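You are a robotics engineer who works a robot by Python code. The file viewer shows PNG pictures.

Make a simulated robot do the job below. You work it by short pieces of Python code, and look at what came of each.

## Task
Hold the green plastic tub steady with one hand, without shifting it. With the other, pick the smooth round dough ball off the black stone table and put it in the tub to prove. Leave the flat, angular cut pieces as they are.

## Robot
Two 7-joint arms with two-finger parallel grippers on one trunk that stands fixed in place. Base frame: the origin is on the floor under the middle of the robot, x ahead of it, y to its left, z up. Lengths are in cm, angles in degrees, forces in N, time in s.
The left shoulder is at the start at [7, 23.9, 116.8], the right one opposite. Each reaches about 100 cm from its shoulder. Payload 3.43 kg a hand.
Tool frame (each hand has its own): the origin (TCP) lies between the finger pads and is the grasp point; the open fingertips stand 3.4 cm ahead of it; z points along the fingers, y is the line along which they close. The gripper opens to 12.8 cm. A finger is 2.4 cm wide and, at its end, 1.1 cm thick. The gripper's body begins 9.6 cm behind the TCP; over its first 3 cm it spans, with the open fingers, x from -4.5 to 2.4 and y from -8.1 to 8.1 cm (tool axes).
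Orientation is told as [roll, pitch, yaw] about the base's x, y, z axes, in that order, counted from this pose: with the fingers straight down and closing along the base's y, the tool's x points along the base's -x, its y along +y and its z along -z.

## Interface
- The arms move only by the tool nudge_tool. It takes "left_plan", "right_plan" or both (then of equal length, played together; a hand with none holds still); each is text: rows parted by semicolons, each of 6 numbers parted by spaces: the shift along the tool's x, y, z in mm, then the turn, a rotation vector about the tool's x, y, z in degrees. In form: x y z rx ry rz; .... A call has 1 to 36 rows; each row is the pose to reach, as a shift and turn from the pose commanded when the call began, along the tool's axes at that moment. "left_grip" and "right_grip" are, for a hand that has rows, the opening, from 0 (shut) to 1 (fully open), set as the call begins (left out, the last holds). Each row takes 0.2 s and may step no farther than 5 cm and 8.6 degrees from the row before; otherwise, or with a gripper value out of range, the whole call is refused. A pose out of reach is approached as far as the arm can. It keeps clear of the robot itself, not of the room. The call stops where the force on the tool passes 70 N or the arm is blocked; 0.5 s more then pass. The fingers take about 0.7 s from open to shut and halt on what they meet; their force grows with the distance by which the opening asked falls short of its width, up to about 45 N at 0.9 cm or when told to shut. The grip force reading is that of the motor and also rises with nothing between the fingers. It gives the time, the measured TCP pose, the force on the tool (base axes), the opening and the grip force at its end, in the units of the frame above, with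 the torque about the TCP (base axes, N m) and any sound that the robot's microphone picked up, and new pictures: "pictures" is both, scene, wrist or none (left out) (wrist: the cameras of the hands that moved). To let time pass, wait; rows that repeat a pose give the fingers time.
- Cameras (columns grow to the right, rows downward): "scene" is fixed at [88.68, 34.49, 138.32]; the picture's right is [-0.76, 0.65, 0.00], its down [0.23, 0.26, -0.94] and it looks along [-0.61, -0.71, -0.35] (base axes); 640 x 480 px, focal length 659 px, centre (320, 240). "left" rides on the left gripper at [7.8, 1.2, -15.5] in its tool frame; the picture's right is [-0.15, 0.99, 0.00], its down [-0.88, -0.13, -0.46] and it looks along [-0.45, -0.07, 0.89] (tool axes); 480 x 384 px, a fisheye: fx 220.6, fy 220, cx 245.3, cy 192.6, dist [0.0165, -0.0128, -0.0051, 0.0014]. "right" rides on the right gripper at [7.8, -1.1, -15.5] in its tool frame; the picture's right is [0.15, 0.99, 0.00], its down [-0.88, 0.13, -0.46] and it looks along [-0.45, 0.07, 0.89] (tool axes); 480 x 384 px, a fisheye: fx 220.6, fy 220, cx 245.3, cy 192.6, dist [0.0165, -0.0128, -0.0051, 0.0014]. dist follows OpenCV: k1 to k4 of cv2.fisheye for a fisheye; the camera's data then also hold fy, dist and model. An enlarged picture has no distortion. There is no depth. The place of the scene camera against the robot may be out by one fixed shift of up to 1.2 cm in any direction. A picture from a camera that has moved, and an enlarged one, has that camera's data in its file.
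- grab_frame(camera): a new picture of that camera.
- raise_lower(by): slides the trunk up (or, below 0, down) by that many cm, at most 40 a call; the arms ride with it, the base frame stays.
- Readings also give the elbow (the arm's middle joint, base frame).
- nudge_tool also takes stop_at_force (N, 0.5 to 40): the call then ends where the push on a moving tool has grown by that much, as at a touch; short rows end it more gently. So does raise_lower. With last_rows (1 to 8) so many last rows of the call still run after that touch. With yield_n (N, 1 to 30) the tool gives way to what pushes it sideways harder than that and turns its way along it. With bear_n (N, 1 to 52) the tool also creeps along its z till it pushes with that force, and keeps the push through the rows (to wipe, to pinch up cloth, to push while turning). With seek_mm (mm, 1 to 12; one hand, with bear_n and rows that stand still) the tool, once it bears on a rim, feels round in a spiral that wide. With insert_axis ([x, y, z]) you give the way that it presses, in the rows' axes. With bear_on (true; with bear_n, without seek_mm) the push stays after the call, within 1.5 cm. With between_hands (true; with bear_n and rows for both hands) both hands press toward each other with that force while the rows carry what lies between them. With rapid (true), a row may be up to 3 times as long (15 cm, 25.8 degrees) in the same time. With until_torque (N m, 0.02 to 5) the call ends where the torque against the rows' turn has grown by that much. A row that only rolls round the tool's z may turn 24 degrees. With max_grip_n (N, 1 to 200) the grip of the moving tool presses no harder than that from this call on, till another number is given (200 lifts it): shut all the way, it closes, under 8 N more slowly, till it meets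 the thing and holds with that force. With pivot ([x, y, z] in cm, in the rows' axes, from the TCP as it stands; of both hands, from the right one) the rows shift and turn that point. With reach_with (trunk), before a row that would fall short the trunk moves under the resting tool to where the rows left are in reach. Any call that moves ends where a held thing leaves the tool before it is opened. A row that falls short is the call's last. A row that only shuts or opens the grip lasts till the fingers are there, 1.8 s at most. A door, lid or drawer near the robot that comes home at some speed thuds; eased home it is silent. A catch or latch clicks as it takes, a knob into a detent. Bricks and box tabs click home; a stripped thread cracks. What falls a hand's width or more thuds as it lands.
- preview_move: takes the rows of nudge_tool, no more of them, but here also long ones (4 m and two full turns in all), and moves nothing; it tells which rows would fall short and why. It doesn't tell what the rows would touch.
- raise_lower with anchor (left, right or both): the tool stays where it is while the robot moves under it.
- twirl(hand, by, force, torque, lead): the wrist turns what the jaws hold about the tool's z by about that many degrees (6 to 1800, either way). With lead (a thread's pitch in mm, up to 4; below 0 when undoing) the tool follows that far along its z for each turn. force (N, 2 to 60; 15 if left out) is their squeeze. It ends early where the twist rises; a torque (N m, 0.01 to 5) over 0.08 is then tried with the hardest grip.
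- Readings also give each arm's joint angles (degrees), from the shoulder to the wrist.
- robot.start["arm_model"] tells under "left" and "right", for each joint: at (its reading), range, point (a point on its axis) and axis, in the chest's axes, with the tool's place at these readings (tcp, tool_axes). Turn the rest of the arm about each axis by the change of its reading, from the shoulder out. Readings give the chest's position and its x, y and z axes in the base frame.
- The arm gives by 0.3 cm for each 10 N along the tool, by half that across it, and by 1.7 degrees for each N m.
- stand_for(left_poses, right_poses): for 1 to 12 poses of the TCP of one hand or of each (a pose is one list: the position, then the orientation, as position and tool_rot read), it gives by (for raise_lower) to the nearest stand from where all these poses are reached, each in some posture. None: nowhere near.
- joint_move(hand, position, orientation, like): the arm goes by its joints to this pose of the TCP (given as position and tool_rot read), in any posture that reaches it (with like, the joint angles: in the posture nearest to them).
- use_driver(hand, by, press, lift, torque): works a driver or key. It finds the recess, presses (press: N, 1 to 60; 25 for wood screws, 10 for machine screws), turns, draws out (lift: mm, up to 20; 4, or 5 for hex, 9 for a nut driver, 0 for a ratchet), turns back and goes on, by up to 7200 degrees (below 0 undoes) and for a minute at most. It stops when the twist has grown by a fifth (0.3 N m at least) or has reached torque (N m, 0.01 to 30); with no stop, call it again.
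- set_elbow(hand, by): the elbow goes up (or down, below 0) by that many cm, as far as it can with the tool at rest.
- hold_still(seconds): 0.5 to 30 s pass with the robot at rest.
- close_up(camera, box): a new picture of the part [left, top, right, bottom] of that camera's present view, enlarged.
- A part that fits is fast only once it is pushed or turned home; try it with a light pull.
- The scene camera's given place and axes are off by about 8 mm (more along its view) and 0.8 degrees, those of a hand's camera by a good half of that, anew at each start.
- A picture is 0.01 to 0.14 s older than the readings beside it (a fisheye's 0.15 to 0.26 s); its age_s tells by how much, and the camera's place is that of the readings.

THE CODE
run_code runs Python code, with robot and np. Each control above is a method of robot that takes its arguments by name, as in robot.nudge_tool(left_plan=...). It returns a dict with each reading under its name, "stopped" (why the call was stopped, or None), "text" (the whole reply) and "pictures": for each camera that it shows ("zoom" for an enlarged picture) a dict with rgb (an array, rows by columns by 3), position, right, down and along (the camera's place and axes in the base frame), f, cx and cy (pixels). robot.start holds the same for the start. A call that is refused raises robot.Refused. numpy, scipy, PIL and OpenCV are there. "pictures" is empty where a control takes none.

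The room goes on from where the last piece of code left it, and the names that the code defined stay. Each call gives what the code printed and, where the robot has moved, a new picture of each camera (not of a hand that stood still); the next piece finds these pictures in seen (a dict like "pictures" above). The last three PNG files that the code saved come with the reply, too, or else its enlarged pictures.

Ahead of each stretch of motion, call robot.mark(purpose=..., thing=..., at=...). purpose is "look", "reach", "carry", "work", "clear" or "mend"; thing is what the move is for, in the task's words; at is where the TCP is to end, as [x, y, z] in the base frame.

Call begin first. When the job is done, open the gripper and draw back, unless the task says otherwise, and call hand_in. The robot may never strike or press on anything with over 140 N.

Request:
begin()

```text
The code runs in /workdir/runs/start0.
clock: 0.0
left_position: [60.19, 1.73, 129.42]
left_tool_rot: [0.1, 0.1, -0.1]
left_ft_force: [-0.2, 0.4, 0.3]
left_torque: [0.0, -0.04, 0.01]
left_width: 12.8
left_gripper_force: 0.2
left_joint angles: [118.6, 9.4, -78.0, 66.4, -68.8, 115.1, -115.2]
left_elbow: [44.41, 27.72, 137.74]
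right_position: [52.93, -51.84, 129.25]
right_tool_rot: [0.1, 0.1, 0.0]
right_ft_force: [-0.7, 0.1, -0.9]
right_torque: [0.04, 0.03, 0.01]
right_width: 12.81
right_gripper_force: 0.0
right_joint angles: [-19.5, 133.0, 29.2, 76.3, -51.3, 101.2, -171.2]
right_elbow: [19.65, -54.16, 144.4]
trunk travel left (down, up): [-64.8, 29.2]
chest position: [0.52, -0.23, 116.8]
chest axes: [[1.0, -0.0002, -0.0038], [0.0002, 1.0, 0.0017], [0.0038, -0.0017, 1.0]]
at 0 s; pictures: scene, right, left
```

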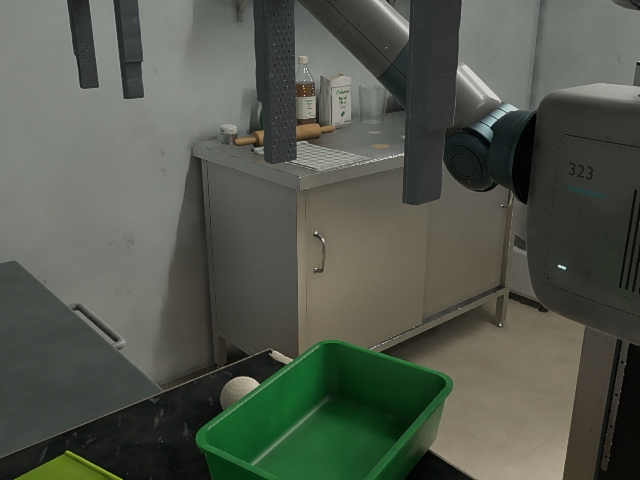

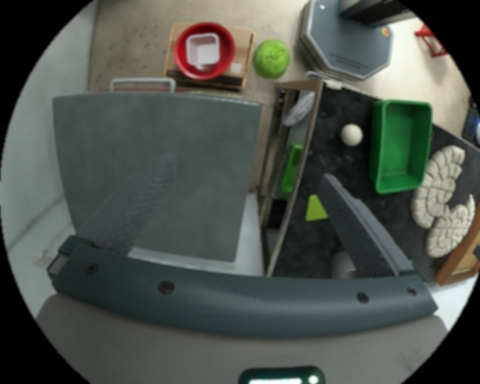

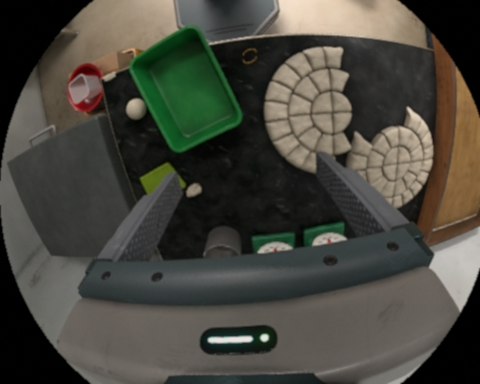

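```python
print(robot.start.keys())
from PIL import Image
import cv2
for k,p in robot.start['pictures'].items():
    print(k,{a:b for a,b in p.items() if a!='rgb'})
print(robot.start['arm_model'])
P0=robot.start['pictures']
z1=robot.close_up(camera='left',box=[95,10,275,154])['pictures']['zoom']
z2=robot.close_up(camera='right',box=[290,70,460,206])['pictures']['zoom']
z3=robot.close_up(camera='scene',box=[180,270,460,480])['pictures']['zoom']
for z in (z1,z2,z3): print(z['rgb'].shape,{a:b for a,b in z.items() if a!='rgb'})
```

```text
dict_keys(['stopped', 'text', 'clock', 'left_position', 'left_tool_rot', 'left_ft_force', 'left_torque', 'left_width', 'left_gripper_force', 'left_joint angles', 'left_elbow', 'right_position', 'right_tool_rot', 'right_ft_force', 'right_torque', 'right_width', 'right_gripper_force', 'right_joint angles', 'right_elbow', 'trunk travel left (down, up)', 'chest position', 'chest axes', 'pictures', 'arm_model'])
scene {'position': array([ 88.68,  34.49, 138.32]), 'right': array([-0.7604,  0.6495,  0.    ]), 'down': array([ 0.2252,  0.2637, -0.938 ]), 'along': array([-0.6092, -0.7132, -0.3468]), 'f': 659.4, 'cx': 320.0, 'cy': 240.0, 'age_s': 0.096}
right {'position': array([ 45.17, -53.11, 144.7 ]), 'right': array([-0.1464,  0.9892,  0.0026]), 'down': array([0.8807, 0.1292, 0.4558]), 'along': array([ 0.4506,  0.0691, -0.89  ]), 'f': 220.6, 'cx': 245.3, 'cy': 192.6, 'fy': 220.0, 'dist': array([ 0.0165, -0.0128, -0.0051,  0.0014]), 'model': 'fisheye', 'age_s': 0.21}
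left {'position': array([ 52.55,   2.77, 145.03]), 'right': array([ 1.447e-01,  9.895e-01, -4.000e-04]), 'down': array([ 0.8819, -0.1289,  0.4536]), 'along': array([ 0.4488, -0.066 , -0.8912]), 'f': 220.6, 'cx': 245.3, 'cy': 192.6, 'fy': 220.0, 'dist': array([ 0.0165, -0.0128, -0.0051,  0.0014]), 'model': 'fisheye', 'age_s': 0.18}
{'left': {'at': [118.64, 9.45, -78.01, 66.45, -68.75, 115.14, -115.17], 'range': [[-66.0, 170.0], [-23.0, 147.0], [-147.0, 147.0], [2.0, 144.0], [-164.0, 164.0], [-115.0, 115.0], [-172.0, 172.0]], 'point': [[6.55, 16.52, 0.03], [6.55, 24.14, 0.02], [17.66, 26.26, 6.14], [43.7, 28.06, 21.26], [50.34, 20.99, 26.97], [59.09, 2.26, 36.8], [59.13, 2.25, 31.3]], 'axis': [[0.0, -1.0, 0.0017], [-0.4827, 0.0015, 0.8758], [-0.8639, -0.1649, -0.4759], [0.502, -0.2062, -0.8399], [-0.3822, 0.8183, -0.4294], [0.905, 0.4254, 0.005], [-0.0067, 0.0024, 1.0]], 'slides': [False, False, False, False, False, False, False], 'tcp': [59.25, 2.21, 13.2], 'tool_axes': [[-1.0, -0.0001, -0.0067], [-0.0001, 1.0, -0.0024], [0.0067, -0.0024, -1.0]]}, 'right': {'at': [-19.45, 133.01, 29.23, 76.26, -51.25, 101.23, -171.22], 'range': [[-66.0, 170.0], [-23.0, 147.0], [-147.0, 147.0], [2.0, 144.0], [-164.0, 164.0], [-115.0, 115.0], [-172.0, 172.0]], 'point': [[6.55, -16.14, 0.09], [6.55, -23.75, 0.1], [9.44, -33.14, 8.39], [19.25, -53.95, 27.9], [29.66, -54.9, 32.07], [51.82, -51.46, 36.67], [51.86, -51.47, 31.17]], 'axis': [[0.0, -1.0, 0.0017], [-0.9442, 0.0006, 0.3295], [0.2247, -0.7302, 0.6452], [-0.2508, 0.5965, 0.7624], [0.968, 0.1503, 0.2009], [-0.1529, 0.9882, -0.0026], [0.0067, -0.0016, -1.0]], 'slides': [False, False, False, False, False, False, False], 'tcp': [51.98, -51.5, 13.07], 'tool_axes': [[-1.0, -0.0002, -0.0067], [-0.0002, 1.0, -0.0016], [0.0067, -0.0016, -1.0]]}}
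(480, 480, 3) {'position': array([ 52.55,   2.77, 145.03]), 'right': array([ 1.447e-01,  9.895e-01, -4.000e-04]), 'down': array([ 0.8819, -0.1289,  0.4536]), 'along': array([ 0.4488, -0.066 , -0.8912]), 'f': 353.5, 'cx': 416.9, 'cy': 525.5, 'age_s': 0.18}
(480, 480, 3) {'position': array([ 45.17, -53.11, 144.7 ]), 'right': array([-0.1464,  0.9892,  0.0026]), 'down': array([0.8807, 0.1292, 0.4558]), 'along': array([ 0.4506,  0.0691, -0.89  ]), 'f': 214.6, 'cx': 19.5, 'cy': 460.1, 'age_s': 0.21}
(480, 640, 3) {'position': array([ 88.68,  34.49, 138.32]), 'right': array([-0.7604,  0.6495,  0.    ]), 'down': array([ 0.2252,  0.2637, -0.938 ]), 'along': array([-0.6092, -0.7132, -0.3468]), 'f': 1507.2, 'cx': 320.0, 'cy': -68.6, 'age_s': 0.096}
at 0 s; pictures: 002_zoom.png, 003_zoom.png, 004_zoom.png
```

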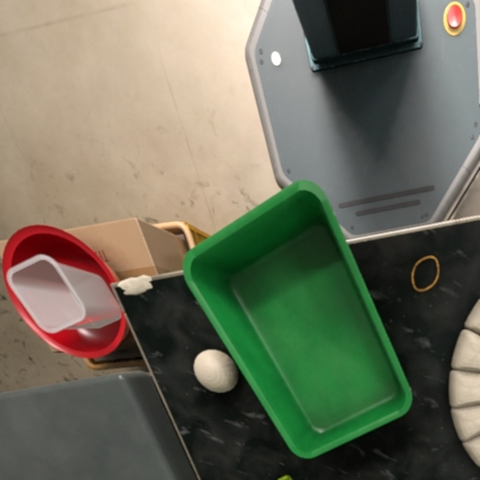

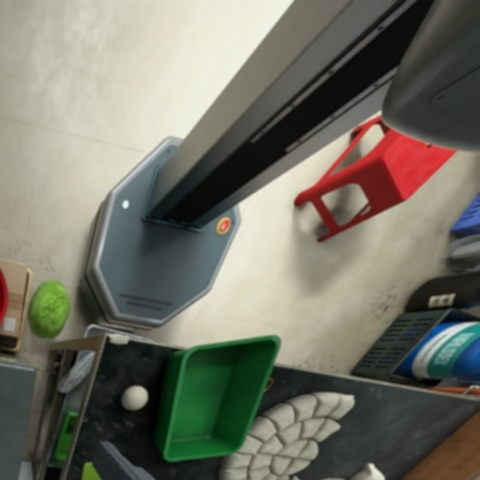

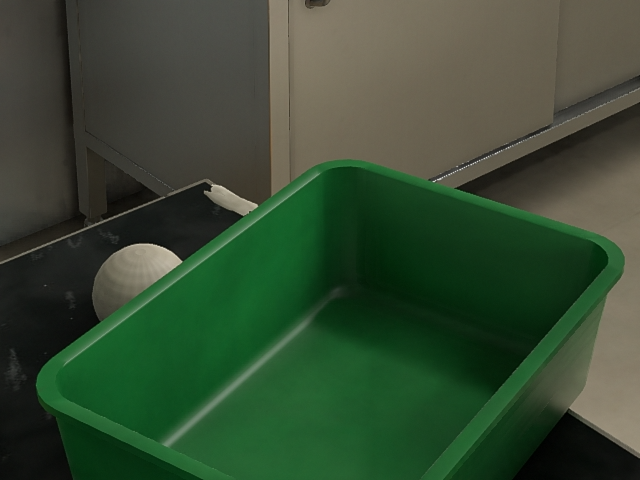

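```python
za=robot.close_up(camera='left',box=[160,160,230,230])['pictures']['zoom']
zb=robot.close_up(camera='left',box=[120,22,250,160])['pictures']['zoom']
zc=robot.close_up(camera='right',box=[335,95,440,200])['pictures']['zoom']
for z in (za,zb,zc): print(z['rgb'].shape,{a:b for a,b in z.items() if a!='rgb'})
```

```text
(480, 480, 3) {'position': array([ 52.55,   2.77, 145.03]), 'right': array([ 1.447e-01,  9.895e-01, -4.000e-04]), 'down': array([ 0.8819, -0.1289,  0.4536]), 'along': array([ 0.4488, -0.066 , -0.8912]), 'f': 1409.6, 'cx': 577.8, 'cy': 223.2, 'age_s': 0.18}
(480, 480, 3) {'position': array([ 52.55,   2.77, 145.03]), 'right': array([ 1.447e-01,  9.895e-01, -4.000e-04]), 'down': array([ 0.8819, -0.1289,  0.4536]), 'along': array([ 0.4488, -0.066 , -0.8912]), 'f': 478.7, 'cx': 435.4, 'cy': 551.2, 'age_s': 0.18}
(480, 480, 3) {'position': array([ 45.17, -53.11, 144.7 ]), 'right': array([-0.1464,  0.9892,  0.0026]), 'down': array([0.8807, 0.1292, 0.4558]), 'along': array([ 0.4506,  0.0691, -0.89  ]), 'f': 519.6, 'cx': -223.4, 'cy': 404.7, 'age_s': 0.21}
at 0 s; pictures: 005_zoom.png, 006_zoom.png, 007_zoom.png
```

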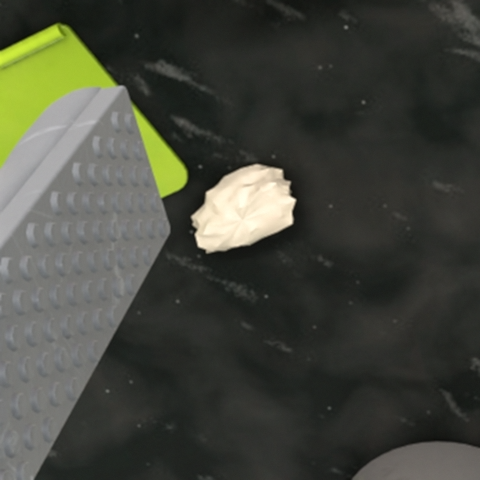

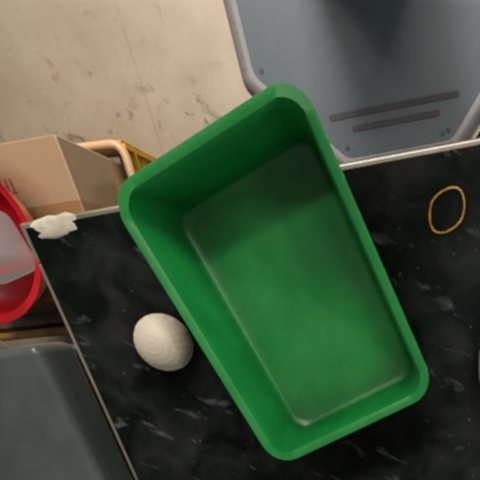

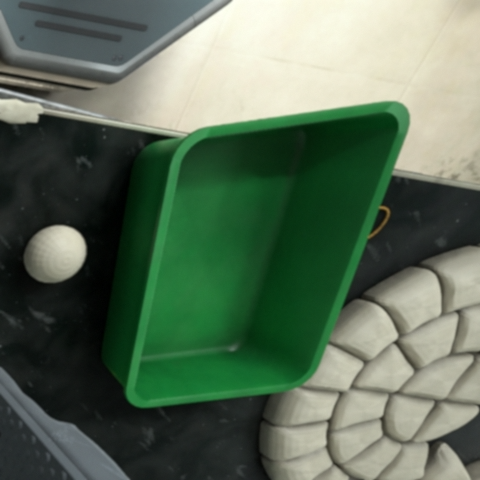

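```python
from scipy.spatial.transform import Rotation as Rot
from scipy.optimize import least_squares
def ray(p,u,v):
    if p.get('model')=='fisheye':
        K=np.array([[p['f'],0,p['cx']],[0,p['fy'],p['cy']],[0,0,1]])
        xy=cv2.fisheye.undistortPoints(np.array([[[u,v]]],float),K,np.array(p['dist'],float))[0,0]
    else: xy=[(u-p['cx'])/p['f'],(v-p['cy'])/p['f']]
    d=p['right']*xy[0]+p['down']*xy[1]+p['along']
    return np.array(p['position'],float),d/np.linalg.norm(d)
def proj(p,X):
    X=np.atleast_2d(X)-p['position']
    c=np.stack([X@p['right'],X@p['down'],X@p['along']],1)
    if p.get('model')=='fisheye':
        r=np.hypot(c[:,0],c[:,1]);th=np.arctan2(r,c[:,2]);k=p['dist']
        td=th*(1+k[0]*th**2+k[1]*th**4+k[2]*th**6+k[3]*th**8)
        return np.stack([p['cx']+p['f']*td*c[:,0]/r,p['cy']+p['fy']*td*c[:,1]/r],1)
    return np.stack([p['cx']+p['f']*c[:,0]/c[:,2],p['cy']+p['f']*c[:,1]/c[:,2]],1)
def tri(*rs):
    A=np.zeros((3,3));b=np.zeros(3)
    for o,d in rs:
        M=np.eye(3)-np.outer(d,d);A+=M;b+=M@o
    X=np.linalg.solve(A,b)
    return X.round(2),[round(float(np.linalg.norm(np.cross(X-o,d))),2) for o,d in rs]
def onz(p,u,v,z):
    o,d=ray(p,u,v);return (o+d*(z-o[2])/d[2]).round(2)
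print('ball',tri(ray(zb,163,342),ray(zc,55.5,254),ray(z3,143,290)))
print('ball',tri(ray(zb,163,342),ray(zc,55.5,254)))
print('table corner',tri(ray(zb,22,224),ray(z3,207,180)))
print('rim nr',tri(ray(zb,121,190),ray(zc,192,132),ray(z3,337,160)))
print('rim nl',tri(ray(zb,292,85),ray(zc,405,104),ray(z3,623,252)))
print('rim fr',tri(ray(zb,280,459),ray(zc,131,404),ray(z3,38,392)))
print('rim fl',tri(ray(zb,427,392),ray(zc,307,383)))
print('bottom nr',tri(ray(zb,183,217),ray(z3,343,288)))
print('bottom fl',tri(ray(zb,408,375),ray(zc,236,349)))
print('scrap',tri(ray(zb,54,226),ray(zc,17,111),ray(z3,232,199)))
```

```text
ball (array([ 51.28, -24.42,  92.52]), [0.52, 0.16, 0.4])
ball (array([ 51.37, -24.59,  92.91]), [0.28, 0.28])
table corner (array([ 39.6 , -34.68,  90.4 ]), [0.45, 0.45])
rim nr (array([ 40.32, -20.6 ,  98.05]), [0.4, 0.51, 0.2])
rim nl (array([35.93, -5.03, 97.9 ]), [0.82, 0.4, 0.53])
rim fr (array([ 63.45, -14.16,  98.02]), [0.5, 0.1, 0.51])
rim fl (array([58.91,  1.03, 99.01]), [0.4, 0.4])
bottom nr (array([ 41.44, -19.32,  90.83]), [0.31, 0.31])
bottom fl (array([58.12, -0.96, 92.17]), [0.22, 0.22])
scrap (array([ 39.95, -31.68,  90.48]), [0.66, 0.22, 0.49])
at 0 s; pictures: none, as the robot has not moved
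```

```python
zd=robot.close_up(camera='scene',box=[370,355,477,435])['pictures']['zoom']
ze=robot.close_up(camera='scene',box=[185,370,292,450])['pictures']['zoom']
zf=robot.close_up(camera='left',box=[195,65,265,135])['pictures']['zoom']
for z in (zd,ze,zf): print(z['rgb'].shape,{a:b for a,b in z.items() if a in('f','cx','cy')})
```

```text
(480, 640, 3) {'f': 3944.0, 'cx': -299.1, 'cy': -687.1}
(480, 640, 3) {'f': 3944.0, 'cx': 807.5, 'cy': -776.8}
(480, 480, 3) {'f': 1208.8, 'cx': 337.0, 'cy': 803.9}
at 0 s; pictures: 008_zoom.png, 009_zoom.png, 010_zoom.png
```

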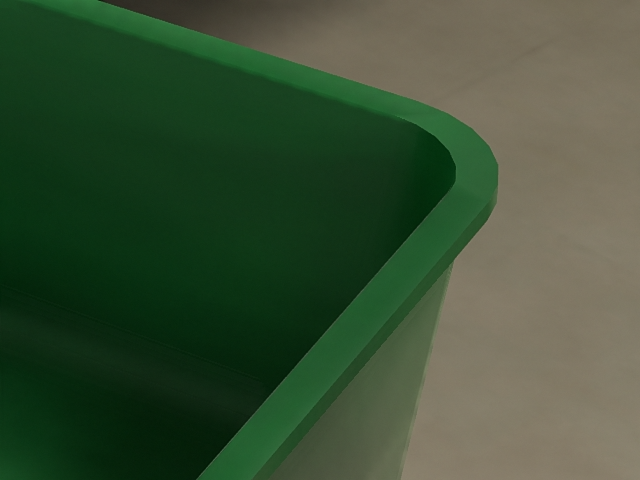

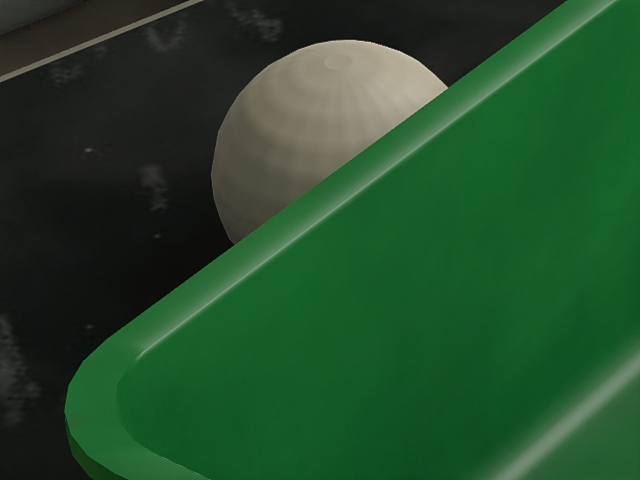

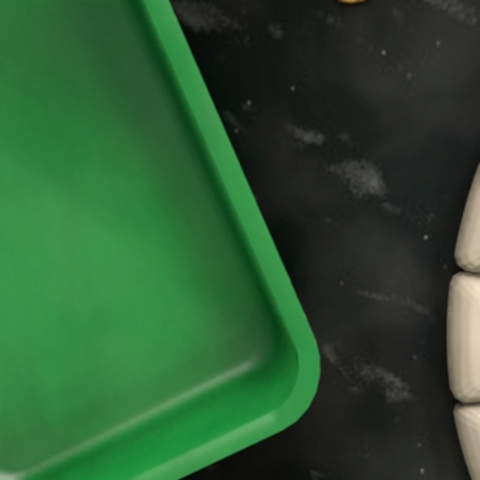

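```python
def gmask(rgb):
    a=cv2.GaussianBlur(rgb.astype(np.float32),(0,0),0.7)
    m=((a[...,1]>1.35*a[...,0])&(a[...,1]>1.25*a[...,2])&(a[...,1]>20)).astype(np.uint8)
    m=cv2.morphologyEx(m,cv2.MORPH_OPEN,np.ones((3,3),np.uint8))
    cs,_=cv2.findContours(m,cv2.RETR_EXTERNAL,cv2.CHAIN_APPROX_NONE)
    return max(cs,key=cv2.contourArea)[:,0,:].astype(float)
def bcont(rgb,seed,th=75):
    a=cv2.GaussianBlur(rgb.astype(np.float32),(0,0),0.7)
    m=((a[...,0]>th)&(a[...,0]>0.9*a[...,1])).astype(np.uint8)
    n,l=cv2.connectedComponents(m)
    m=(l==l[seed[1],seed[0]]).astype(np.uint8)
    cs,_=cv2.findContours(m,cv2.RETR_EXTERNAL,cv2.CHAIN_APPROX_NONE)
    return max(cs,key=cv2.contourArea)[:,0,:].astype(float)
cb=gmask(zb['rgb']);cc=gmask(zc['rgb']);c3=gmask(z3['rgb'])
cc=cc[(cc[:,0]>200)|(cc[:,1]>400)]
c3=c3[(c3[:,1]<255)|((c3[:,0]<300)&(c3[:,1]<385))]
bb=bcont(zb['rgb'],(163,342));bc=bcont(zc['rgb'],(55,254))
be=np.array([[233,243],[218,215],[212,175],[218,132],[240,93],[275,60],[310,45],[347,40],[385,46],[420,64],[446,87]],float)
cd=np.array([[252,479],[340,372],[420,278],[486,200],[498,170],[470,128],[400,96],[250,48],[110,3]],float)
def dirs(p,uv): return np.array([ray(p,u,v)[1] for u,v in uv])
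obs_t=[(0,zb,cb[::8]),(1,zc,cc[::8]),(2,z3,c3[::8]),(2,zd,np.repeat(cd,3,0))]
obs_b=[(0,zb,bb[::5]),(1,zc,bc[::5]),(2,ze,np.repeat(be,2,0))]
obs_t=[(i,p['position'],dirs(p,uv)) for i,p,uv in obs_t]
obs_b=[(i,p['position'],dirs(p,uv)) for i,p,uv in obs_b]
obs_c=[(0,zb['position'],dirs(zb,[(22,224)])),(2,z3['position'],dirs(z3,[(207,180)]))]
def sdrr(P,t):
    cx,cy,z,ang,a,b,r=t
    c,s=np.cos(np.radians(ang)),np.sin(np.radians(ang))
    q=np.stack([(P[:,0]-cx)*c+(P[:,1]-cy)*s,-(P[:,0]-cx)*s+(P[:,1]-cy)*c],1)
    q=np.abs(q)-[a-r,b-r]
    return np.linalg.norm(np.maximum(q,0),axis=1)+np.minimum(q.max(1),0)-r
def res(x):
    t=x[:7];B=x[7:12];C=x[12:15];cam=x[15:].reshape(3,6);out=[]
    def cor(i,o,D): return o+cam[i,:3],Rot.from_rotvec(np.radians(cam[i,3:])).apply(D)
    for i,o,D in obs_t:
        o,D=cor(i,o,D);P=o+D*((t[2]-o[2])/D[:,2])[:,None];out.append(sdrr(P,t)/0.3)
    for i,o,D in obs_b:
        o,D=cor(i,o,D);S=np.array([1,1,B[3]/B[4]]);D=D*S;D/=np.linalg.norm(D,axis=1)[:,None]
        out.append((np.linalg.norm(np.cross((B[:3]-o)*S,D),axis=1)-B[3])/0.25)
    for i,o,D in obs_c:
        o,D=cor(i,o,D);out.append(np.cross(C-o,D[0])/0.15)
    out.append((cam/np.array([[.3]*3+[.3]*3]*2+[[.8]*3+[.5]*3])).ravel())
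    return np.concatenate(out)
x0=np.r_[49.6,-9.7,98,15.5,12.5,8.7,2,51.3,-24.4,92.6,2.5,2.3,39.6,-34.7,90.4,np.zeros(18)]
s=least_squares(res,x0,loss='soft_l1');sd=np.sqrt(np.diag(np.linalg.inv(s.jac.T@s.jac)))
np.set_printoptions(precision=2,suppress=True,linewidth=150)
print(s.x[:7],sd[:7]);print(s.x[7:12],sd[7:12]);print(s.x[12:15]);print(s.x[15:].reshape(3,6),np.sqrt(np.mean(s.fun**2)))
T=s.x[:7].copy();BALL=s.x[7:12].copy()
print('flange',sdrr(np.array([onz(zd,198,479,98),onz(zd,252,479,98),onz(zd,448,190,98),onz(zd,486,200,98)]),T))
print('flange',sdrr(np.array([onz(zf,142,0,98),onz(zf,170,0,98),onz(zf,290,332,98),onz(zf,311,325,98)]),T))
print('pieces',onz(zf,450,300,92))
```

```text
[ 49.9  -10.01  98.4   16.03  12.52   9.06   2.76] [0.31 0.31 0.59 0.33 0.12 0.09 0.16]
[ 51.28 -24.81  92.92   2.6    2.28] [0.31 0.28 0.63 0.05 0.22]
[ 39.57 -34.93  90.82]
[[-0.11  0.1   0.35  0.04  0.17 -0.08]
 [ 0.13 -0.01 -0.33 -0.02 -0.15  0.03]
 [-0.15 -0.92 -0.04 -0.35 -0.21 -0.1 ]] 0.34253319254733666
flange [0.03 0.78 0.04 0.76]
flange [-1.06 -0.22 -1.   -0.2 ]
pieces [57.2   6.71 92.  ]
at 0 s; pictures: none, as the robot has not moved
```

```python
zg=robot.close_up(camera='scene',box=[200,0,500,225])['pictures']['zoom']
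R0=np.diag([-1.,1,-1])
def RM(rpy): return Rot.from_euler('xyz',rpy,degrees=True).as_matrix()@R0
def RPY(R): return Rot.from_matrix(R@R0.T).as_euler('xyz',degrees=True)
cmd={h:(np.array(robot.start[h+'_position'],float),RM(robot.start[h+'_tool_rot'])) for h in('left','right')}
def rows(h,poses):
    p0,Ra=cmd[h];out=[]
    for p,R in poses:
        d=Ra.T@(np.array(p)-p0)*10;rv=np.degrees(Rot.from_matrix(Ra.T@R).as_rotvec())
        out.append(' '.join('%.2f'%v for v in np.r_[d,rv]))
    return '; '.join(out)
def tubpt(a,l,z):
    c,s_=np.cos(np.radians(T[3])),np.sin(np.radians(T[3]))
    return np.array([T[0]+a*c-l*s_,T[1]+a*s_+l*c,z])
for tilt in (0,15,25):
    RL=RM([-tilt,0,16]);print(RL[:,2])
    g=tubpt(6,8.65,99)
    print(robot.preview_move(left_plan=rows('left',[(g-RL[:,2]*8,RL),(g,RL)]))['text'])
for yaw in (-30,-50,-74):
    RR=RM([0,0,yaw]);g=np.r_[BALL[:2],94.6]
    print(yaw,robot.preview_move(right_plan=rows('right',[(g+[0,0,10],RR),(g,RR),(g+[0,0,12],RR),(tubpt(-4,-1,106),RR),(tubpt(-4,-1,95),RR)]))['text'])
```

```text
[ 0.  0. -1.]
every row is in reach
[ 0.07 -0.25 -0.97]
every row is in reach
[ 0.12 -0.41 -0.91]
every row is in reach
-30 right hand would fall short: row 5 (row 5: joint 1, 2 at its end (1 is at the shoulder); short by 4.5 cm and 0.0 degrees; another posture of the arm reaches the last pose; with reach_with the robot looks for a place from which the rows are in reach)
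-50 right hand would fall short: row 5 (row 5: joint 1, 2 at its end (1 is at the shoulder); short by 4.5 cm and 0.0 degrees; another posture of the arm reaches the last pose; with reach_with the robot looks for a place from which the rows are in reach)
-74 right hand would fall short: row 5 (row 5: joint 1, 2 at its end (1 is at the shoulder); short by 3.6 cm and 0.0 degrees; another posture of the arm reaches the last pose; with reach_with the robot looks for a place from which the rows are in reach)
at 0 s; pictures: scene, 011_zoom.png
```

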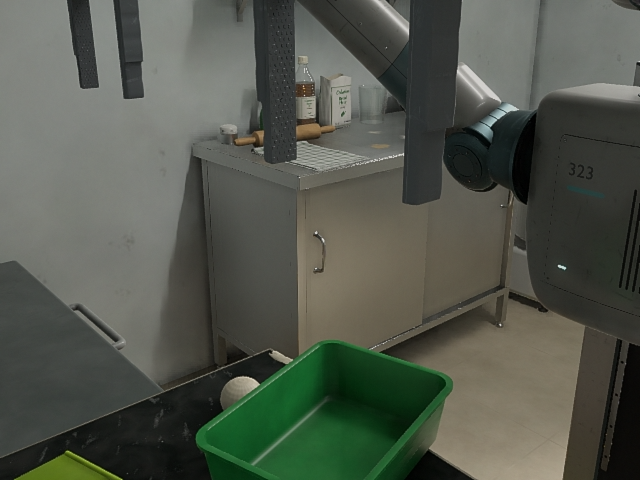

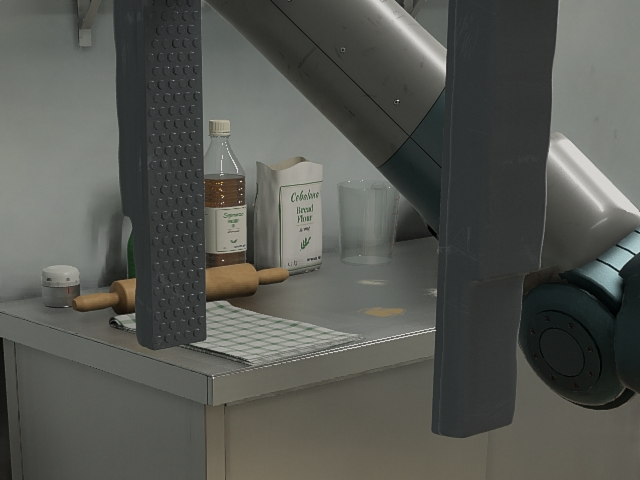

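```python
AM=robot.start['arm_model'];CH=np.array(robot.start['chest position']);CA=np.array(robot.start['chest axes']).T
def fk(h,q,dz=0,pts=False):
    m=AM[h];R=np.eye(3);t=np.zeros(3);J=[]
    for i in range(7):
        a=np.array(m['axis'][i]);a/=np.linalg.norm(a);p=np.array(m['point'][i])
        J.append(CH+[0,0,dz]+CA@(R@p+t))
        Ri=Rot.from_rotvec(a*np.radians(q[i]-m['at'][i])).as_matrix()
        t=R@(p-Ri@p)+t;R=R@Ri
    P=CH+[0,0,dz]+CA@(R@np.array(m['tcp'])+t);Rt=CA@R@np.array(m['tool_axes']).T
    return (P,Rt,np.array(J)) if pts else (P,Rt)
for h in('left','right'):
    P,R,J=fk(h,AM[h]['at'],pts=True);print(P,RPY(R));print(J)
def ik(h,p,R,q0,dz=0,w=0.002):
    rg=np.array(AM[h]['range']);q0=np.clip(q0,rg[:,0]+.5,rg[:,1]-.5)
    def f(q):
        P,Rt=fk(h,q,dz);return np.r_[P-p,np.degrees(Rot.from_matrix(Rt@R.T).as_rotvec())*.5,(q-q0)*w]
    s=least_squares(f,q0,bounds=(rg[:,0],rg[:,1]),max_nfev=40);return s.x,np.linalg.norm(s.fun[:6])
for rpy in ([0,0,-40],[10,0,-40]):
  for a,l in ((0,-2),(3,-2),(-3,-2)):
    RR=Rot.from_euler('x',rpy[0],degrees=True).as_matrix()@RM([0,0,rpy[2]]);g=np.r_[BALL[:2],94.6]
    print(rpy,a,l,robot.preview_move(right_plan=rows('right',[(g+[0,0,10],RR),(g,RR),(g+[0,0,12],RR),(tubpt(a,l,106),RR),(tubpt(a,l,95),RR)]))['text'])
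RR=RM([0,0,-40])
print(robot.stand_for(left_poses=[[*map(float,tubpt(6,8.65,99)),-15,0,16]],right_poses=[[*map(float,g),0,0,-40],[*map(float,tubpt(-2,-2,95)),0,0,-40]])['text'])
```

```text
[ 59.82   1.95 129.78] [-0.04 -0.17 -0.01]
[[  7.07  16.29 116.83]
 [  7.07  23.91 116.84]
 [ 18.21  26.02 122.92]
 [ 44.31  27.79 137.94]
 [ 50.97  20.7  143.61]
 [ 59.75   1.96 153.38]
 [ 59.77   1.95 147.88]]
[ 52.54 -51.76 129.58] [ 0.01 -0.17 -0.  ]
[[  7.07 -16.37 116.84]
 [  7.07 -23.98 116.83]
 [  9.99 -33.39 125.1 ]
 [ 19.87 -54.23 144.54]
 [ 30.29 -55.19 148.66]
 [ 52.47 -51.76 153.19]
 [ 52.49 -51.76 147.69]]
[0, 0, -40] 0 -2 right hand would fall short: row 5 (row 5: joint 1, 2 at its end (1 is at the shoulder); short by 8.6 cm and 0.0 degrees; another posture of the arm reaches the last pose; with reach_with the robot looks for a place from which the rows are in reach)
[0, 0, -40] 3 -2 right hand would fall short: row 4, 5 (row 4: joint 1, 2 at its end (1 is at the shoulder); short by 1.7 cm and 0.0 degrees; another posture of the arm reaches the last pose; with reach_with the robot looks for a place from which the rows are in reach)
[0, 0, -40] -3 -2 right hand would fall short: row 5 (row 5: joint 1, 2 at its end (1 is at the shoulder); short by 2.6 cm and 0.0 degrees; another posture of the arm reaches the last pose; with reach_with the robot looks for a place from which the rows are in reach)
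[10, 0, -40] 0 -2 every row is in reach
[10, 0, -40] 3 -2 every row is in reach
[10, 0, -40] -3 -2 every row is in reach
by: 0.0
at 0 s; pictures: scene
```

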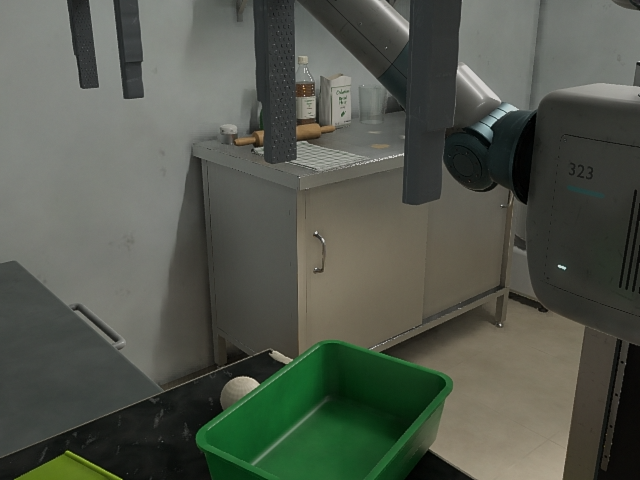

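```python
rg=np.array(AM['right']['range'])
def family(h,p,R,q0,dz=0):
    rg=np.array(AM[h]['range']);mid=rg.mean(1);half=(rg[:,1]-rg[:,0])/2
    def f(q):
        P,Rt=fk(h,q,dz);mg=half-np.abs(q-mid)
        return np.r_[(P-p)*5,np.degrees(Rot.from_matrix(Rt@R.T).as_rotvec())*3,np.exp(-mg/12)]
    s=least_squares(f,np.clip(q0,rg[:,0]+.5,rg[:,1]-.5),bounds=(rg[:,0],rg[:,1]),max_nfev=60)
    return s.x.round(0),round(float(np.linalg.norm(s.fun[:6])),2),fk(h,s.x,dz,True)[2][3].round(0)
for tilt in (0,10,15):
    RR=Rot.from_euler('x',tilt,degrees=True).as_matrix()@RM([0,0,-40])
    for p in (g,tubpt(-3,-1,106),tubpt(-3,-1,95)):
        print(tilt,p,family('right',p,RR,AM['right']['at']),family('right',p,RR,[100,40,90,80,70,90,0]))
```

```text
0 [ 51.28 -24.81  94.6 ] (array([-56., 138.,  45., 121., -77.,  61., -74.]), 0.01, array([ 36., -51., 134.])) (array([131., -23., 147., 118.,  65.,  48., 155.]), 20.21, array([ 39.,  -9., 141.]))
0 [ 47.3 -11.8 106. ] (array([-62., 147.,  77., 121., -68.,  80., -56.]), 0.07, array([ 41., -45., 134.])) (array([146., -23., 147., 118.,  54.,  64., 163.]), 74.88, array([ 32.,  -9., 149.]))
0 [ 47.3 -11.8  95. ] (array([-66., 147.,  64., 126., -80.,  67., -53.]), 7.68, array([ 42., -45., 131.])) (array([133., -23., 147., 123.,  71.,  56., 148.]), 75.93, array([ 38.,  -9., 142.]))
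10 [ 51.28 -24.81  94.6 ] (array([-53., 135.,  40., 120., -70.,  51., -84.]), 0.01, array([ 34., -53., 134.])) (array([131., -23., 147., 120.,  71.,  53., 150.]), 3.57, array([ 39.,  -9., 141.]))
10 [ 47.3 -11.8 106. ] (array([-55., 143.,  67., 123., -64.,  66., -63.]), 0.02, array([ 37., -47., 136.])) (array([146., -23., 147., 121.,  60.,  68., 159.]), 58.79, array([ 32.,  -9., 148.]))
10 [ 47.3 -11.8  95. ] (array([-62., 146.,  56., 127., -78.,  53., -58.]), 0.03, array([ 41., -46., 133.])) (array([132., -23., 147., 124.,  76.,  62., 144.]), 59.6, array([ 39.,  -9., 141.]))
15 [ 51.28 -24.81  94.6 ] (array([-52., 133.,  37., 120., -66.,  47., -89.]), 0.0, array([ 33., -54., 134.])) (array([130., -23., 145., 120.,  73.,  59., 147.]), 0.03, array([ 40.,  -9., 141.]))
15 [ 47.3 -11.8 106. ] (array([-54., 141.,  64., 124., -63.,  60., -66.]), 0.01, array([ 36., -49., 136.])) (array([145., -23., 147., 122.,  62.,  71., 157.]), 50.92, array([ 32.,  -9., 148.]))
15 [ 47.3 -11.8  95. ] (array([-60., 144.,  53., 127., -77.,  47., -61.]), 0.02, array([ 39., -47., 133.])) (array([131., -23., 147., 125.,  78.,  65., 142.]), 51.61, array([ 39.,  -9., 141.]))
at 0 s; pictures: none, as the robot has not moved
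```

```python
for tilt in (0,15,20):
    RR=Rot.from_euler('x',tilt,degrees=True).as_matrix()@RM([0,0,-40])
    for p in (g,tubpt(-3,-1.5,106),tubpt(-3,-1.5,95)):
        print(tilt,p,family('right',p,RR,AM['right']['at']),'\n     ',family('right',p,RR,[110,40,-110,120,-70,60,-70]),'\n     ',family('right',p,RR,AM['right']['at'],dz=-10))
RL=RM([-15,0,16])
print(family('left',tubpt(6,8.65,99),RL,AM['left']['at']))
```

```text
0 [ 51.28 -24.81  94.6 ] (array([-56., 138.,  45., 121., -77.,  61., -74.]), 0.01, array([ 36., -51., 134.])) 
      (array([ 106.,   50., -109.,  121.,  -84.,   79.,  -71.]), 0.0, array([ 36., -55., 124.])) 
      (array([-50., 135.,  55., 118., -67.,  74., -78.]), 0.0, array([ 33., -52., 126.]))
0 [ 47.43 -12.28 106.  ] (array([-59., 147.,  73., 121., -67.,  78., -58.]), 0.04, array([ 40., -45., 135.])) 
      (array([ 121.,   33., -107.,  121.,  -67.,   78.,  -58.]), 0.0, array([ 40., -45., 136.])) 
      (array([-54., 147.,  81., 114., -58.,  88., -62.]), 0.03, array([ 38., -45., 129.]))
0 [ 47.43 -12.28  95.  ] (array([-66., 147.,  64., 126., -80.,  67., -54.]), 5.9, array([ 42., -45., 131.])) 
      (array([ 106.,   33., -107.,  125.,  -83.,   76.,  -52.]), 0.0, array([ 43., -45., 126.])) 
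      (array([-60., 147.,  73., 122., -68.,  77., -58.]), 0.04, array([ 40., -45., 125.]))
15 [ 51.28 -24.81  94.6 ] (array([-52., 133.,  37., 120., -66.,  47., -89.]), 0.0, array([ 33., -54., 134.])) 
      (array([  98.,   58., -100.,  120.,  -80.,   72.,  -80.]), 0.0, array([ 32., -59., 120.])) 
      (array([-46., 130.,  47., 117., -58.,  62., -90.]), 0.0, array([ 29., -55., 126.]))
15 [ 47.43 -12.28 106.  ] (array([-53., 140.,  64., 124., -63.,  60., -67.]), 0.01, array([ 36., -49., 136.])) 
      (array([ 114.,   43., -100.,  124.,  -69.,   71.,  -62.]), 0.0, array([ 38., -51., 130.])) 
      (array([-49., 140.,  74., 117., -53.,  73., -70.]), 0.01, array([ 34., -49., 129.]))
15 [ 47.43 -12.28  95.  ] (array([-60., 144.,  53., 127., -77.,  47., -62.]), 0.02, array([ 39., -47., 133.])) 
      (array([  99.,   44., -100.,  127.,  -85.,   69.,  -58.]), 0.0, array([ 40., -51., 121.])) 
      (array([-54., 140.,  63., 124., -64.,  59., -67.]), 0.01, array([ 36., -49., 126.]))
20 [ 51.28 -24.81  94.6 ] (array([-50., 132.,  35., 119., -60.,  43., -96.]), 0.0, array([ 32., -55., 134.])) 
      (array([ 95.,  61., -97., 119., -78.,  70., -84.]), 0.0, array([ 31., -60., 119.])) 
      (array([-44., 128.,  45., 117., -54.,  58., -95.]), 0.0, array([ 28., -56., 125.]))
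20 [ 47.43 -12.28 106.  ] (array([-52., 138.,  61., 125., -60.,  55., -71.]), 0.01, array([ 35., -51., 136.])) 
      (array([111.,  46., -97., 125., -69.,  69., -63.]), 0.0, array([ 37., -53., 128.])) 
      (array([-48., 137.,  71., 118., -51.,  68., -73.]), 0.01, array([ 33., -51., 129.]))
20 [ 47.43 -12.28  95.  ] (array([-58., 142.,  49., 127., -75.,  41., -66.]), 0.01, array([ 38., -49., 133.])) 
      (array([ 95.,  47., -96., 128., -85.,  66., -60.]), 0.0, array([ 39., -53., 120.])) 
      (array([-52., 138.,  60., 125., -61.,  53., -71.]), 0.01, array([ 35., -50., 126.]))
(array([103.,  25., -99., 113., -84.,  68., -77.]), 0.0, array([ 46.,  39., 126.]))
at 0 s; pictures: none, as the robot has not moved
```

```python
print('grey top',tri(ray(P0['right'],54,98),ray(P0['scene'],16,261),ray(P0['left'],9,163)))
RL=RM([-12,0,16]); RR=RM([0,18,-70]); print(RL[:,2],RR[:,2],RR[:,0])
gL=tubpt(5.5,8.65,98.3)-RL[:,2]*0.9
gR=BALL[:3]-RR[:,2]*2.0
pR=tubpt(-2.5,-0.7,93.2)-RR[:,2]*2.0
preL=gL-RL[:,2]*6.5; preR=gR-RR[:,2]*8.5
print(gL,preL,gR,preR,pR)
print(robot.preview_move(left_plan=rows('left',[(preL,RL)]+[(gL,RL)]*5),right_plan=rows('right',[(preR,RR),(gR,RR),(gR+[0,0,11],RR),(pR+[0,0,11],RR),(pR,RR),(pR-RR[:,2]*18,RR)]))['text'])
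for p in (preR,gR,pR+[0,0,11],pR): print(family('right',p,RR,AM['right']['at']))
```

```text
grey top (array([  49.55, -124.65,   78.52]), [0.66, 0.72, 1.18])
[ 0.06 -0.2  -0.98] [-0.11  0.29 -0.95] [-0.33  0.89  0.31]
[52.75 -0.   99.18] [ 52.38   1.3  105.54] [ 51.49 -25.39  94.82] [ 52.39 -27.86 102.9 ] [ 47.91 -11.96  95.1 ]
every row is in reach
(array([-47., 130.,  42., 110., -50.,  64., -72.]), 0.0, array([ 30., -55., 135.]))
(array([-53., 134.,  37., 114., -55.,  51., -69.]), 0.0, array([ 33., -53., 134.]))
(array([-54., 141.,  63., 119., -54.,  62., -45.]), 0.01, array([ 36., -49., 136.]))
(array([-61., 144.,  52., 122., -65.,  48., -43.]), 0.02, array([ 40., -47., 133.]))
at 0 s; pictures: scene
```

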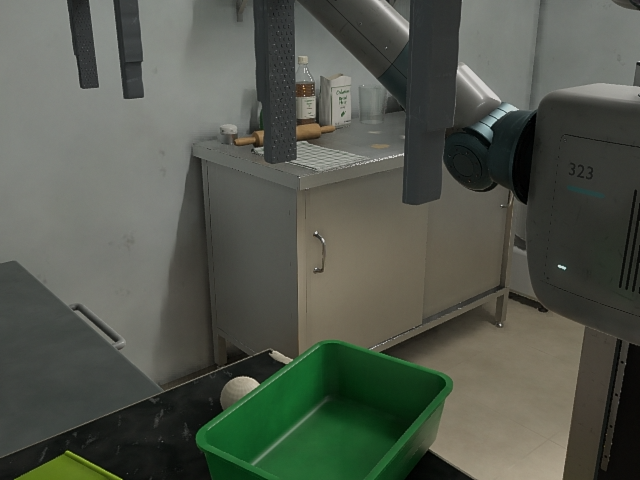

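```python
fL0=robot.close_up(camera='left',box=[150,100,350,260])['pictures']['zoom']
fR0=robot.close_up(camera='right',box=[150,100,350,260])['pictures']['zoom']
def tips(h,w,pose=None):
    p,R=pose or cmd[h]
    return np.array([p+R@np.array([x,s*w/2,3.4]) for s in(-1,1) for x in(1.2,-1.2)])
def draw(p,pts,name,sc=2,col=(255,0,0)):
    im=cv2.resize(p['rgb'],None,fx=sc,fy=sc,interpolation=cv2.INTER_CUBIC)
    for u,v in proj(p,pts):
        if abs(u)<5000 and abs(v)<5000: cv2.circle(im,(int(round(u*sc)),int(round(v*sc))),2,col,-1)
    Image.fromarray(im).save(name)
draw(fL0,tips('left',12.8),'a.png');draw(fR0,tips('right',12.8),'b.png')
print(proj(fL0,tips('left',12.8))*2,proj(fR0,tips('right',12.8))*2)
pose0=dict(cmd)
```

```text
[[161.6  454.57]
 [191.17 550.57]
 [750.58 373.61]
 [750.4  477.86]] [[163.65 379.49]
 [163.15 483.72]
 [754.33 462.59]
 [723.81 558.37]]
at 0 s; pictures: a.png, b.png
```

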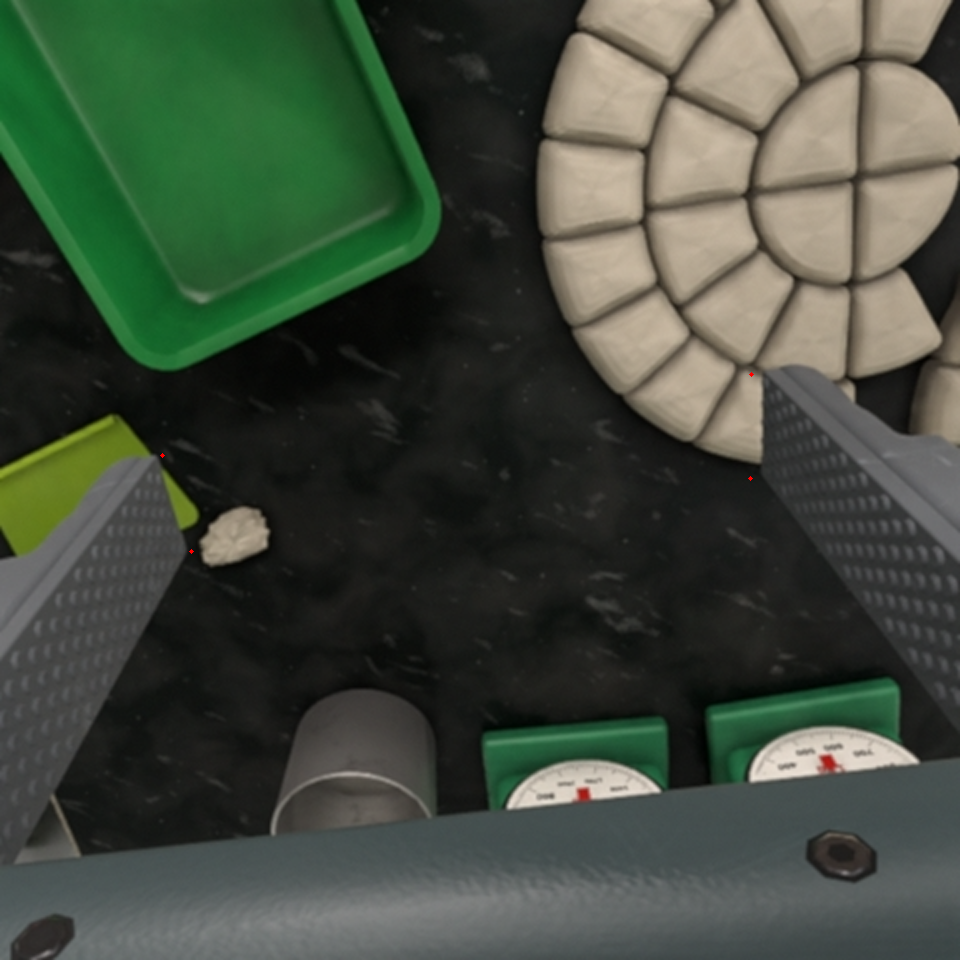

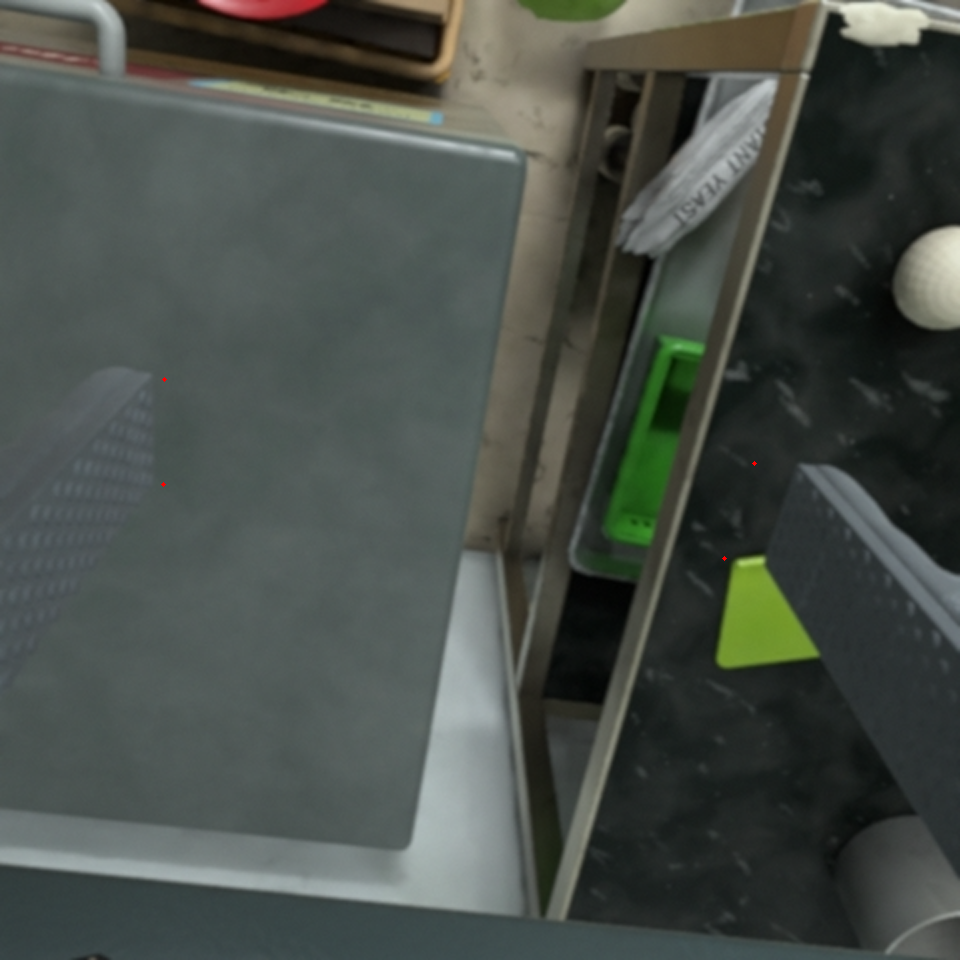

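```python
def ob(i,p,uv):
    A=np.stack([p['right'],p['down'],p['along']],1)
    return (i,np.array(p['position'],float),A,dirs(p,uv)@A)
OT=[ob(0,zb,cb[::8]),ob(1,zc,cc[::8]),ob(2,z3,c3[::8]),ob(2,zd,np.repeat(cd,3,0))]
OB=[ob(0,zb,bb[::5]),ob(1,zc,bc[::5]),ob(2,ze,np.repeat(be,2,0))]
OC=[ob(0,zb,[(22,224)]),ob(2,z3,[(207,180)]),ob(1,fR0,[(819/2,0)])]
OF=[(ob(0,fL0,np.array([(156,457),(186,550),(763,372),(761,474)])/2),pose0['left'],12.8),
    (ob(1,fR0,np.array([(152,375),(154,480),(800,465),(765,560)])/2),pose0['right'],12.8)]
def res2(x):
    t=x[:7];B=x[7:12];C=x[12:15];cam=x[15:33].reshape(3,6);dw,hw,dzt=x[33:36];out=[]
    def cor(i,o,A,D): return o+A@cam[i,:3],Rot.from_rotvec(np.radians(cam[i,3:])).apply(D)@A.T
    for O in OT:
        o,D=cor(*O);P=o+D*((t[2]-o[2])/D[:,2])[:,None];out.append(sdrr(P,t)/0.3)
    for O in OB:
        o,D=cor(*O);S=np.array([1,1,B[3]/B[4]]);D=D*S;D/=np.linalg.norm(D,axis=1)[:,None]
        out.append((np.linalg.norm(np.cross((B[:3]-o)*S,D),axis=1)-B[3])/0.25)
    for O in OC:
        o,D=cor(*O);out.append(np.cross(C-o,D[0])/0.2)
    for O,(p,R),w in OF:
        o,D=cor(*O);F=np.array([p+R@np.array([xx*hw,s_*(w+dw)/2,3.4+dzt]) for s_ in(-1,1) for xx in(1,-1)])
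        out.append((np.cross(F-o,D)/0.07).ravel())
    out.append((cam/np.array([[.35,.35,.6]+[.4]*3]*2+[[.9,.9,1.3]+[.6]*3])).ravel())
    out.append([dw/0.3,(hw-1.15)/.1,dzt/.1])
    return np.concatenate(out)
def solve(x0):
    s=least_squares(res2,x0,loss='soft_l1');sd=np.sqrt(np.diag(np.linalg.inv(s.jac.T@s.jac)))
    print('tub',s.x[:7],sd[:7]);print('ball',s.x[7:12],sd[7:12]);print('corner',s.x[12:15]);print(s.x[15:33].reshape(3,6),s.x[33:],np.sqrt(np.mean(s.fun**2)))
    return s.x
X=solve(np.r_[x0,0,1.15,0]);T=X[:7].copy();BALL=X[7:12].copy()
```

```text
tub [ 50.18 -10.21  97.93  15.99  12.52   9.08   2.76] [0.22 0.13 0.47 0.32 0.07 0.06 0.16]
ball [ 51.55 -25.02  92.48   2.6    2.26] [0.22 0.13 0.47 0.04 0.22]
corner [ 39.78 -35.42  90.08]
[[-0.05  0.03  0.06  0.02 -0.04  0.11]
 [-0.47 -0.11  1.22 -0.1   0.28  0.08]
 [-0.42 -0.01  0.99 -0.03 -0.29  0.58]] [ 0.34  1.15 -0.02] 0.34417181051134
at 0 s; pictures: none, as the robot has not moved
```

```python
from scipy.spatial.transform import Slerp
def ss(t): return t*t*(3-2*t)
def line(h,p,R,n):
    p0,Ra=cmd[h];sl=Slerp([0,1],Rot.from_matrix([Ra,R]))
    return [(p0+(p-p0)*ss(k/n),sl(min(1,ss(k/n))).as_matrix()) for k in range(1,n+1)]
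def go(left=None,right=None,**kw):
    a={}
    if left: a['left_plan']=rows('left',left)
    if right: a['right_plan']=rows('right',right)
    r=robot.nudge_tool(**a,**kw)
    for h,pl in(('left',left),('right',right)):
        if pl: cmd[h]=(np.array(r[h+'_position'],float),RM(r[h+'_tool_rot'])) if r['stopped'] else (np.array(pl[-1][0]),pl[-1][1])
    print(r['text']);return r
gL=tubpt(5.5,8.68,T[2]-0.1)-RL[:,2]*0.9
gR=BALL[:3]-RR[:,2]*2.0
preL=gL-RL[:,2]*6.0; preR=gR-RR[:,2]*8.0
robot.mark(purpose='reach',thing='green plastic tub (left hand) and dough ball (right hand)',at=[float(v) for v in gL])
r1=go(line('left',preL,RL,16),line('right',preR,RR,16),left_grip=0.33,right_grip=0.64)
print(preL,preR)
```

```text
clock: 4.7
left_position: [52.59, 1.24, 104.69]
left_tool_rot: [-11.9, 0.0, 16.1]
left_ft_force: [0.8, -0.3, 0.0]
left_torque: [-0.02, 0.01, 0.0]
left_width: 4.24
left_gripper_force: 0.1
left_joint angles: [107.8, 25.3, -94.3, 112.3, -76.6, 75.4, -77.5]
left_elbow: [45.64, 39.41, 128.8]
right_position: [52.66, -27.81, 102.07]
right_tool_rot: [0.4, 18.0, -69.8]
right_ft_force: [-0.7, -0.1, -0.1]
right_torque: [0.0, -0.03, 0.0]
right_width: 8.18
right_gripper_force: 0.1
right_joint angles: [-39.6, 136.6, 28.8, 111.0, -41.7, 55.7, -79.9]
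right_elbow: [29.76, -52.12, 139.98]
left joints allow a turn about the tool's z of: [90.0, -290.0]
right joints allow a turn about the tool's z of: [260.0, -110.0]
trunk travel left (down, up): [-64.8, 29.2]
chest position: [0.5, -0.11, 116.73]
chest axes: [[1.0, 0.0, -0.0039], [0.0, 1.0, 0.0008], [0.0039, -0.0008, 1.0]]
[ 52.69   1.03 104.58] [ 52.61 -27.93 101.99]
at 5 s; pictures: scene, right, left
```

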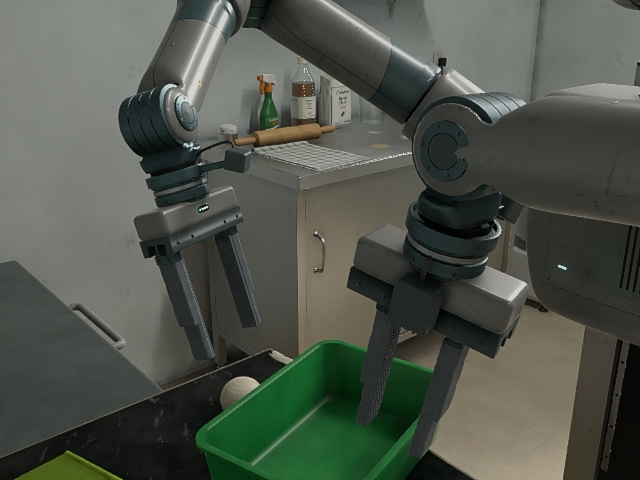

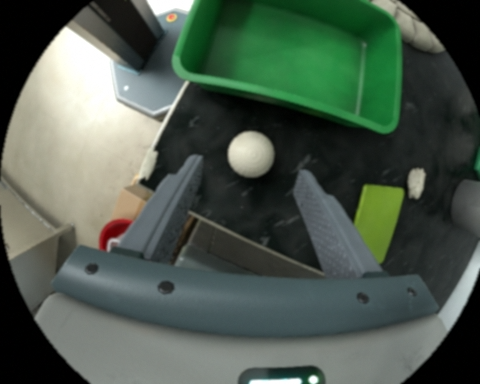

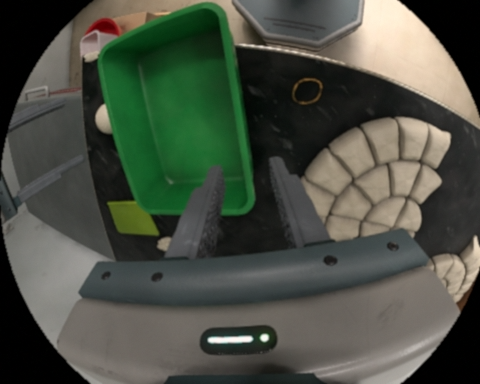

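```python
S1=dict(seen)
def meas(r,h): return (np.array(r[h+'_position'],float),RM(r[h+'_tool_rot']))
fL1=robot.close_up(camera='left',box=[180,100,310,230])['pictures']['zoom']
fR1=robot.close_up(camera='right',box=[180,90,320,230])['pictures']['zoom']
def corrected(p,i,X):
    cam=X[15:33].reshape(3,6)[i];A=np.stack([p['right'],p['down'],p['along']],1)
    A2=A@Rot.from_rotvec(np.radians(cam[3:])).as_matrix();q=dict(p)
    q['position']=p['position']+A@cam[:3];q['right'],q['down'],q['along']=A2.T;return q
def rimpts(T):
    return np.array([tubpt(a,s_*T[5],T[2]) for a in np.arange(-9,9.1,1) for s_ in(-1,1)]+[tubpt(s_*T[4],l,T[2]) for l in np.arange(-6,6.1,1) for s_ in(-1,1)])
draw(corrected(fL1,0,X),np.r_[tips('left',4.24+.34,meas(r1,'left')),rimpts(T)],'a.png')
draw(corrected(fR1,1,X),np.r_[tips('right',8.18+.34,meas(r1,'right')),rimpts(T),[BALL[:3]]],'b.png')
```

```text
at 5 s; pictures: a.png, b.png
```

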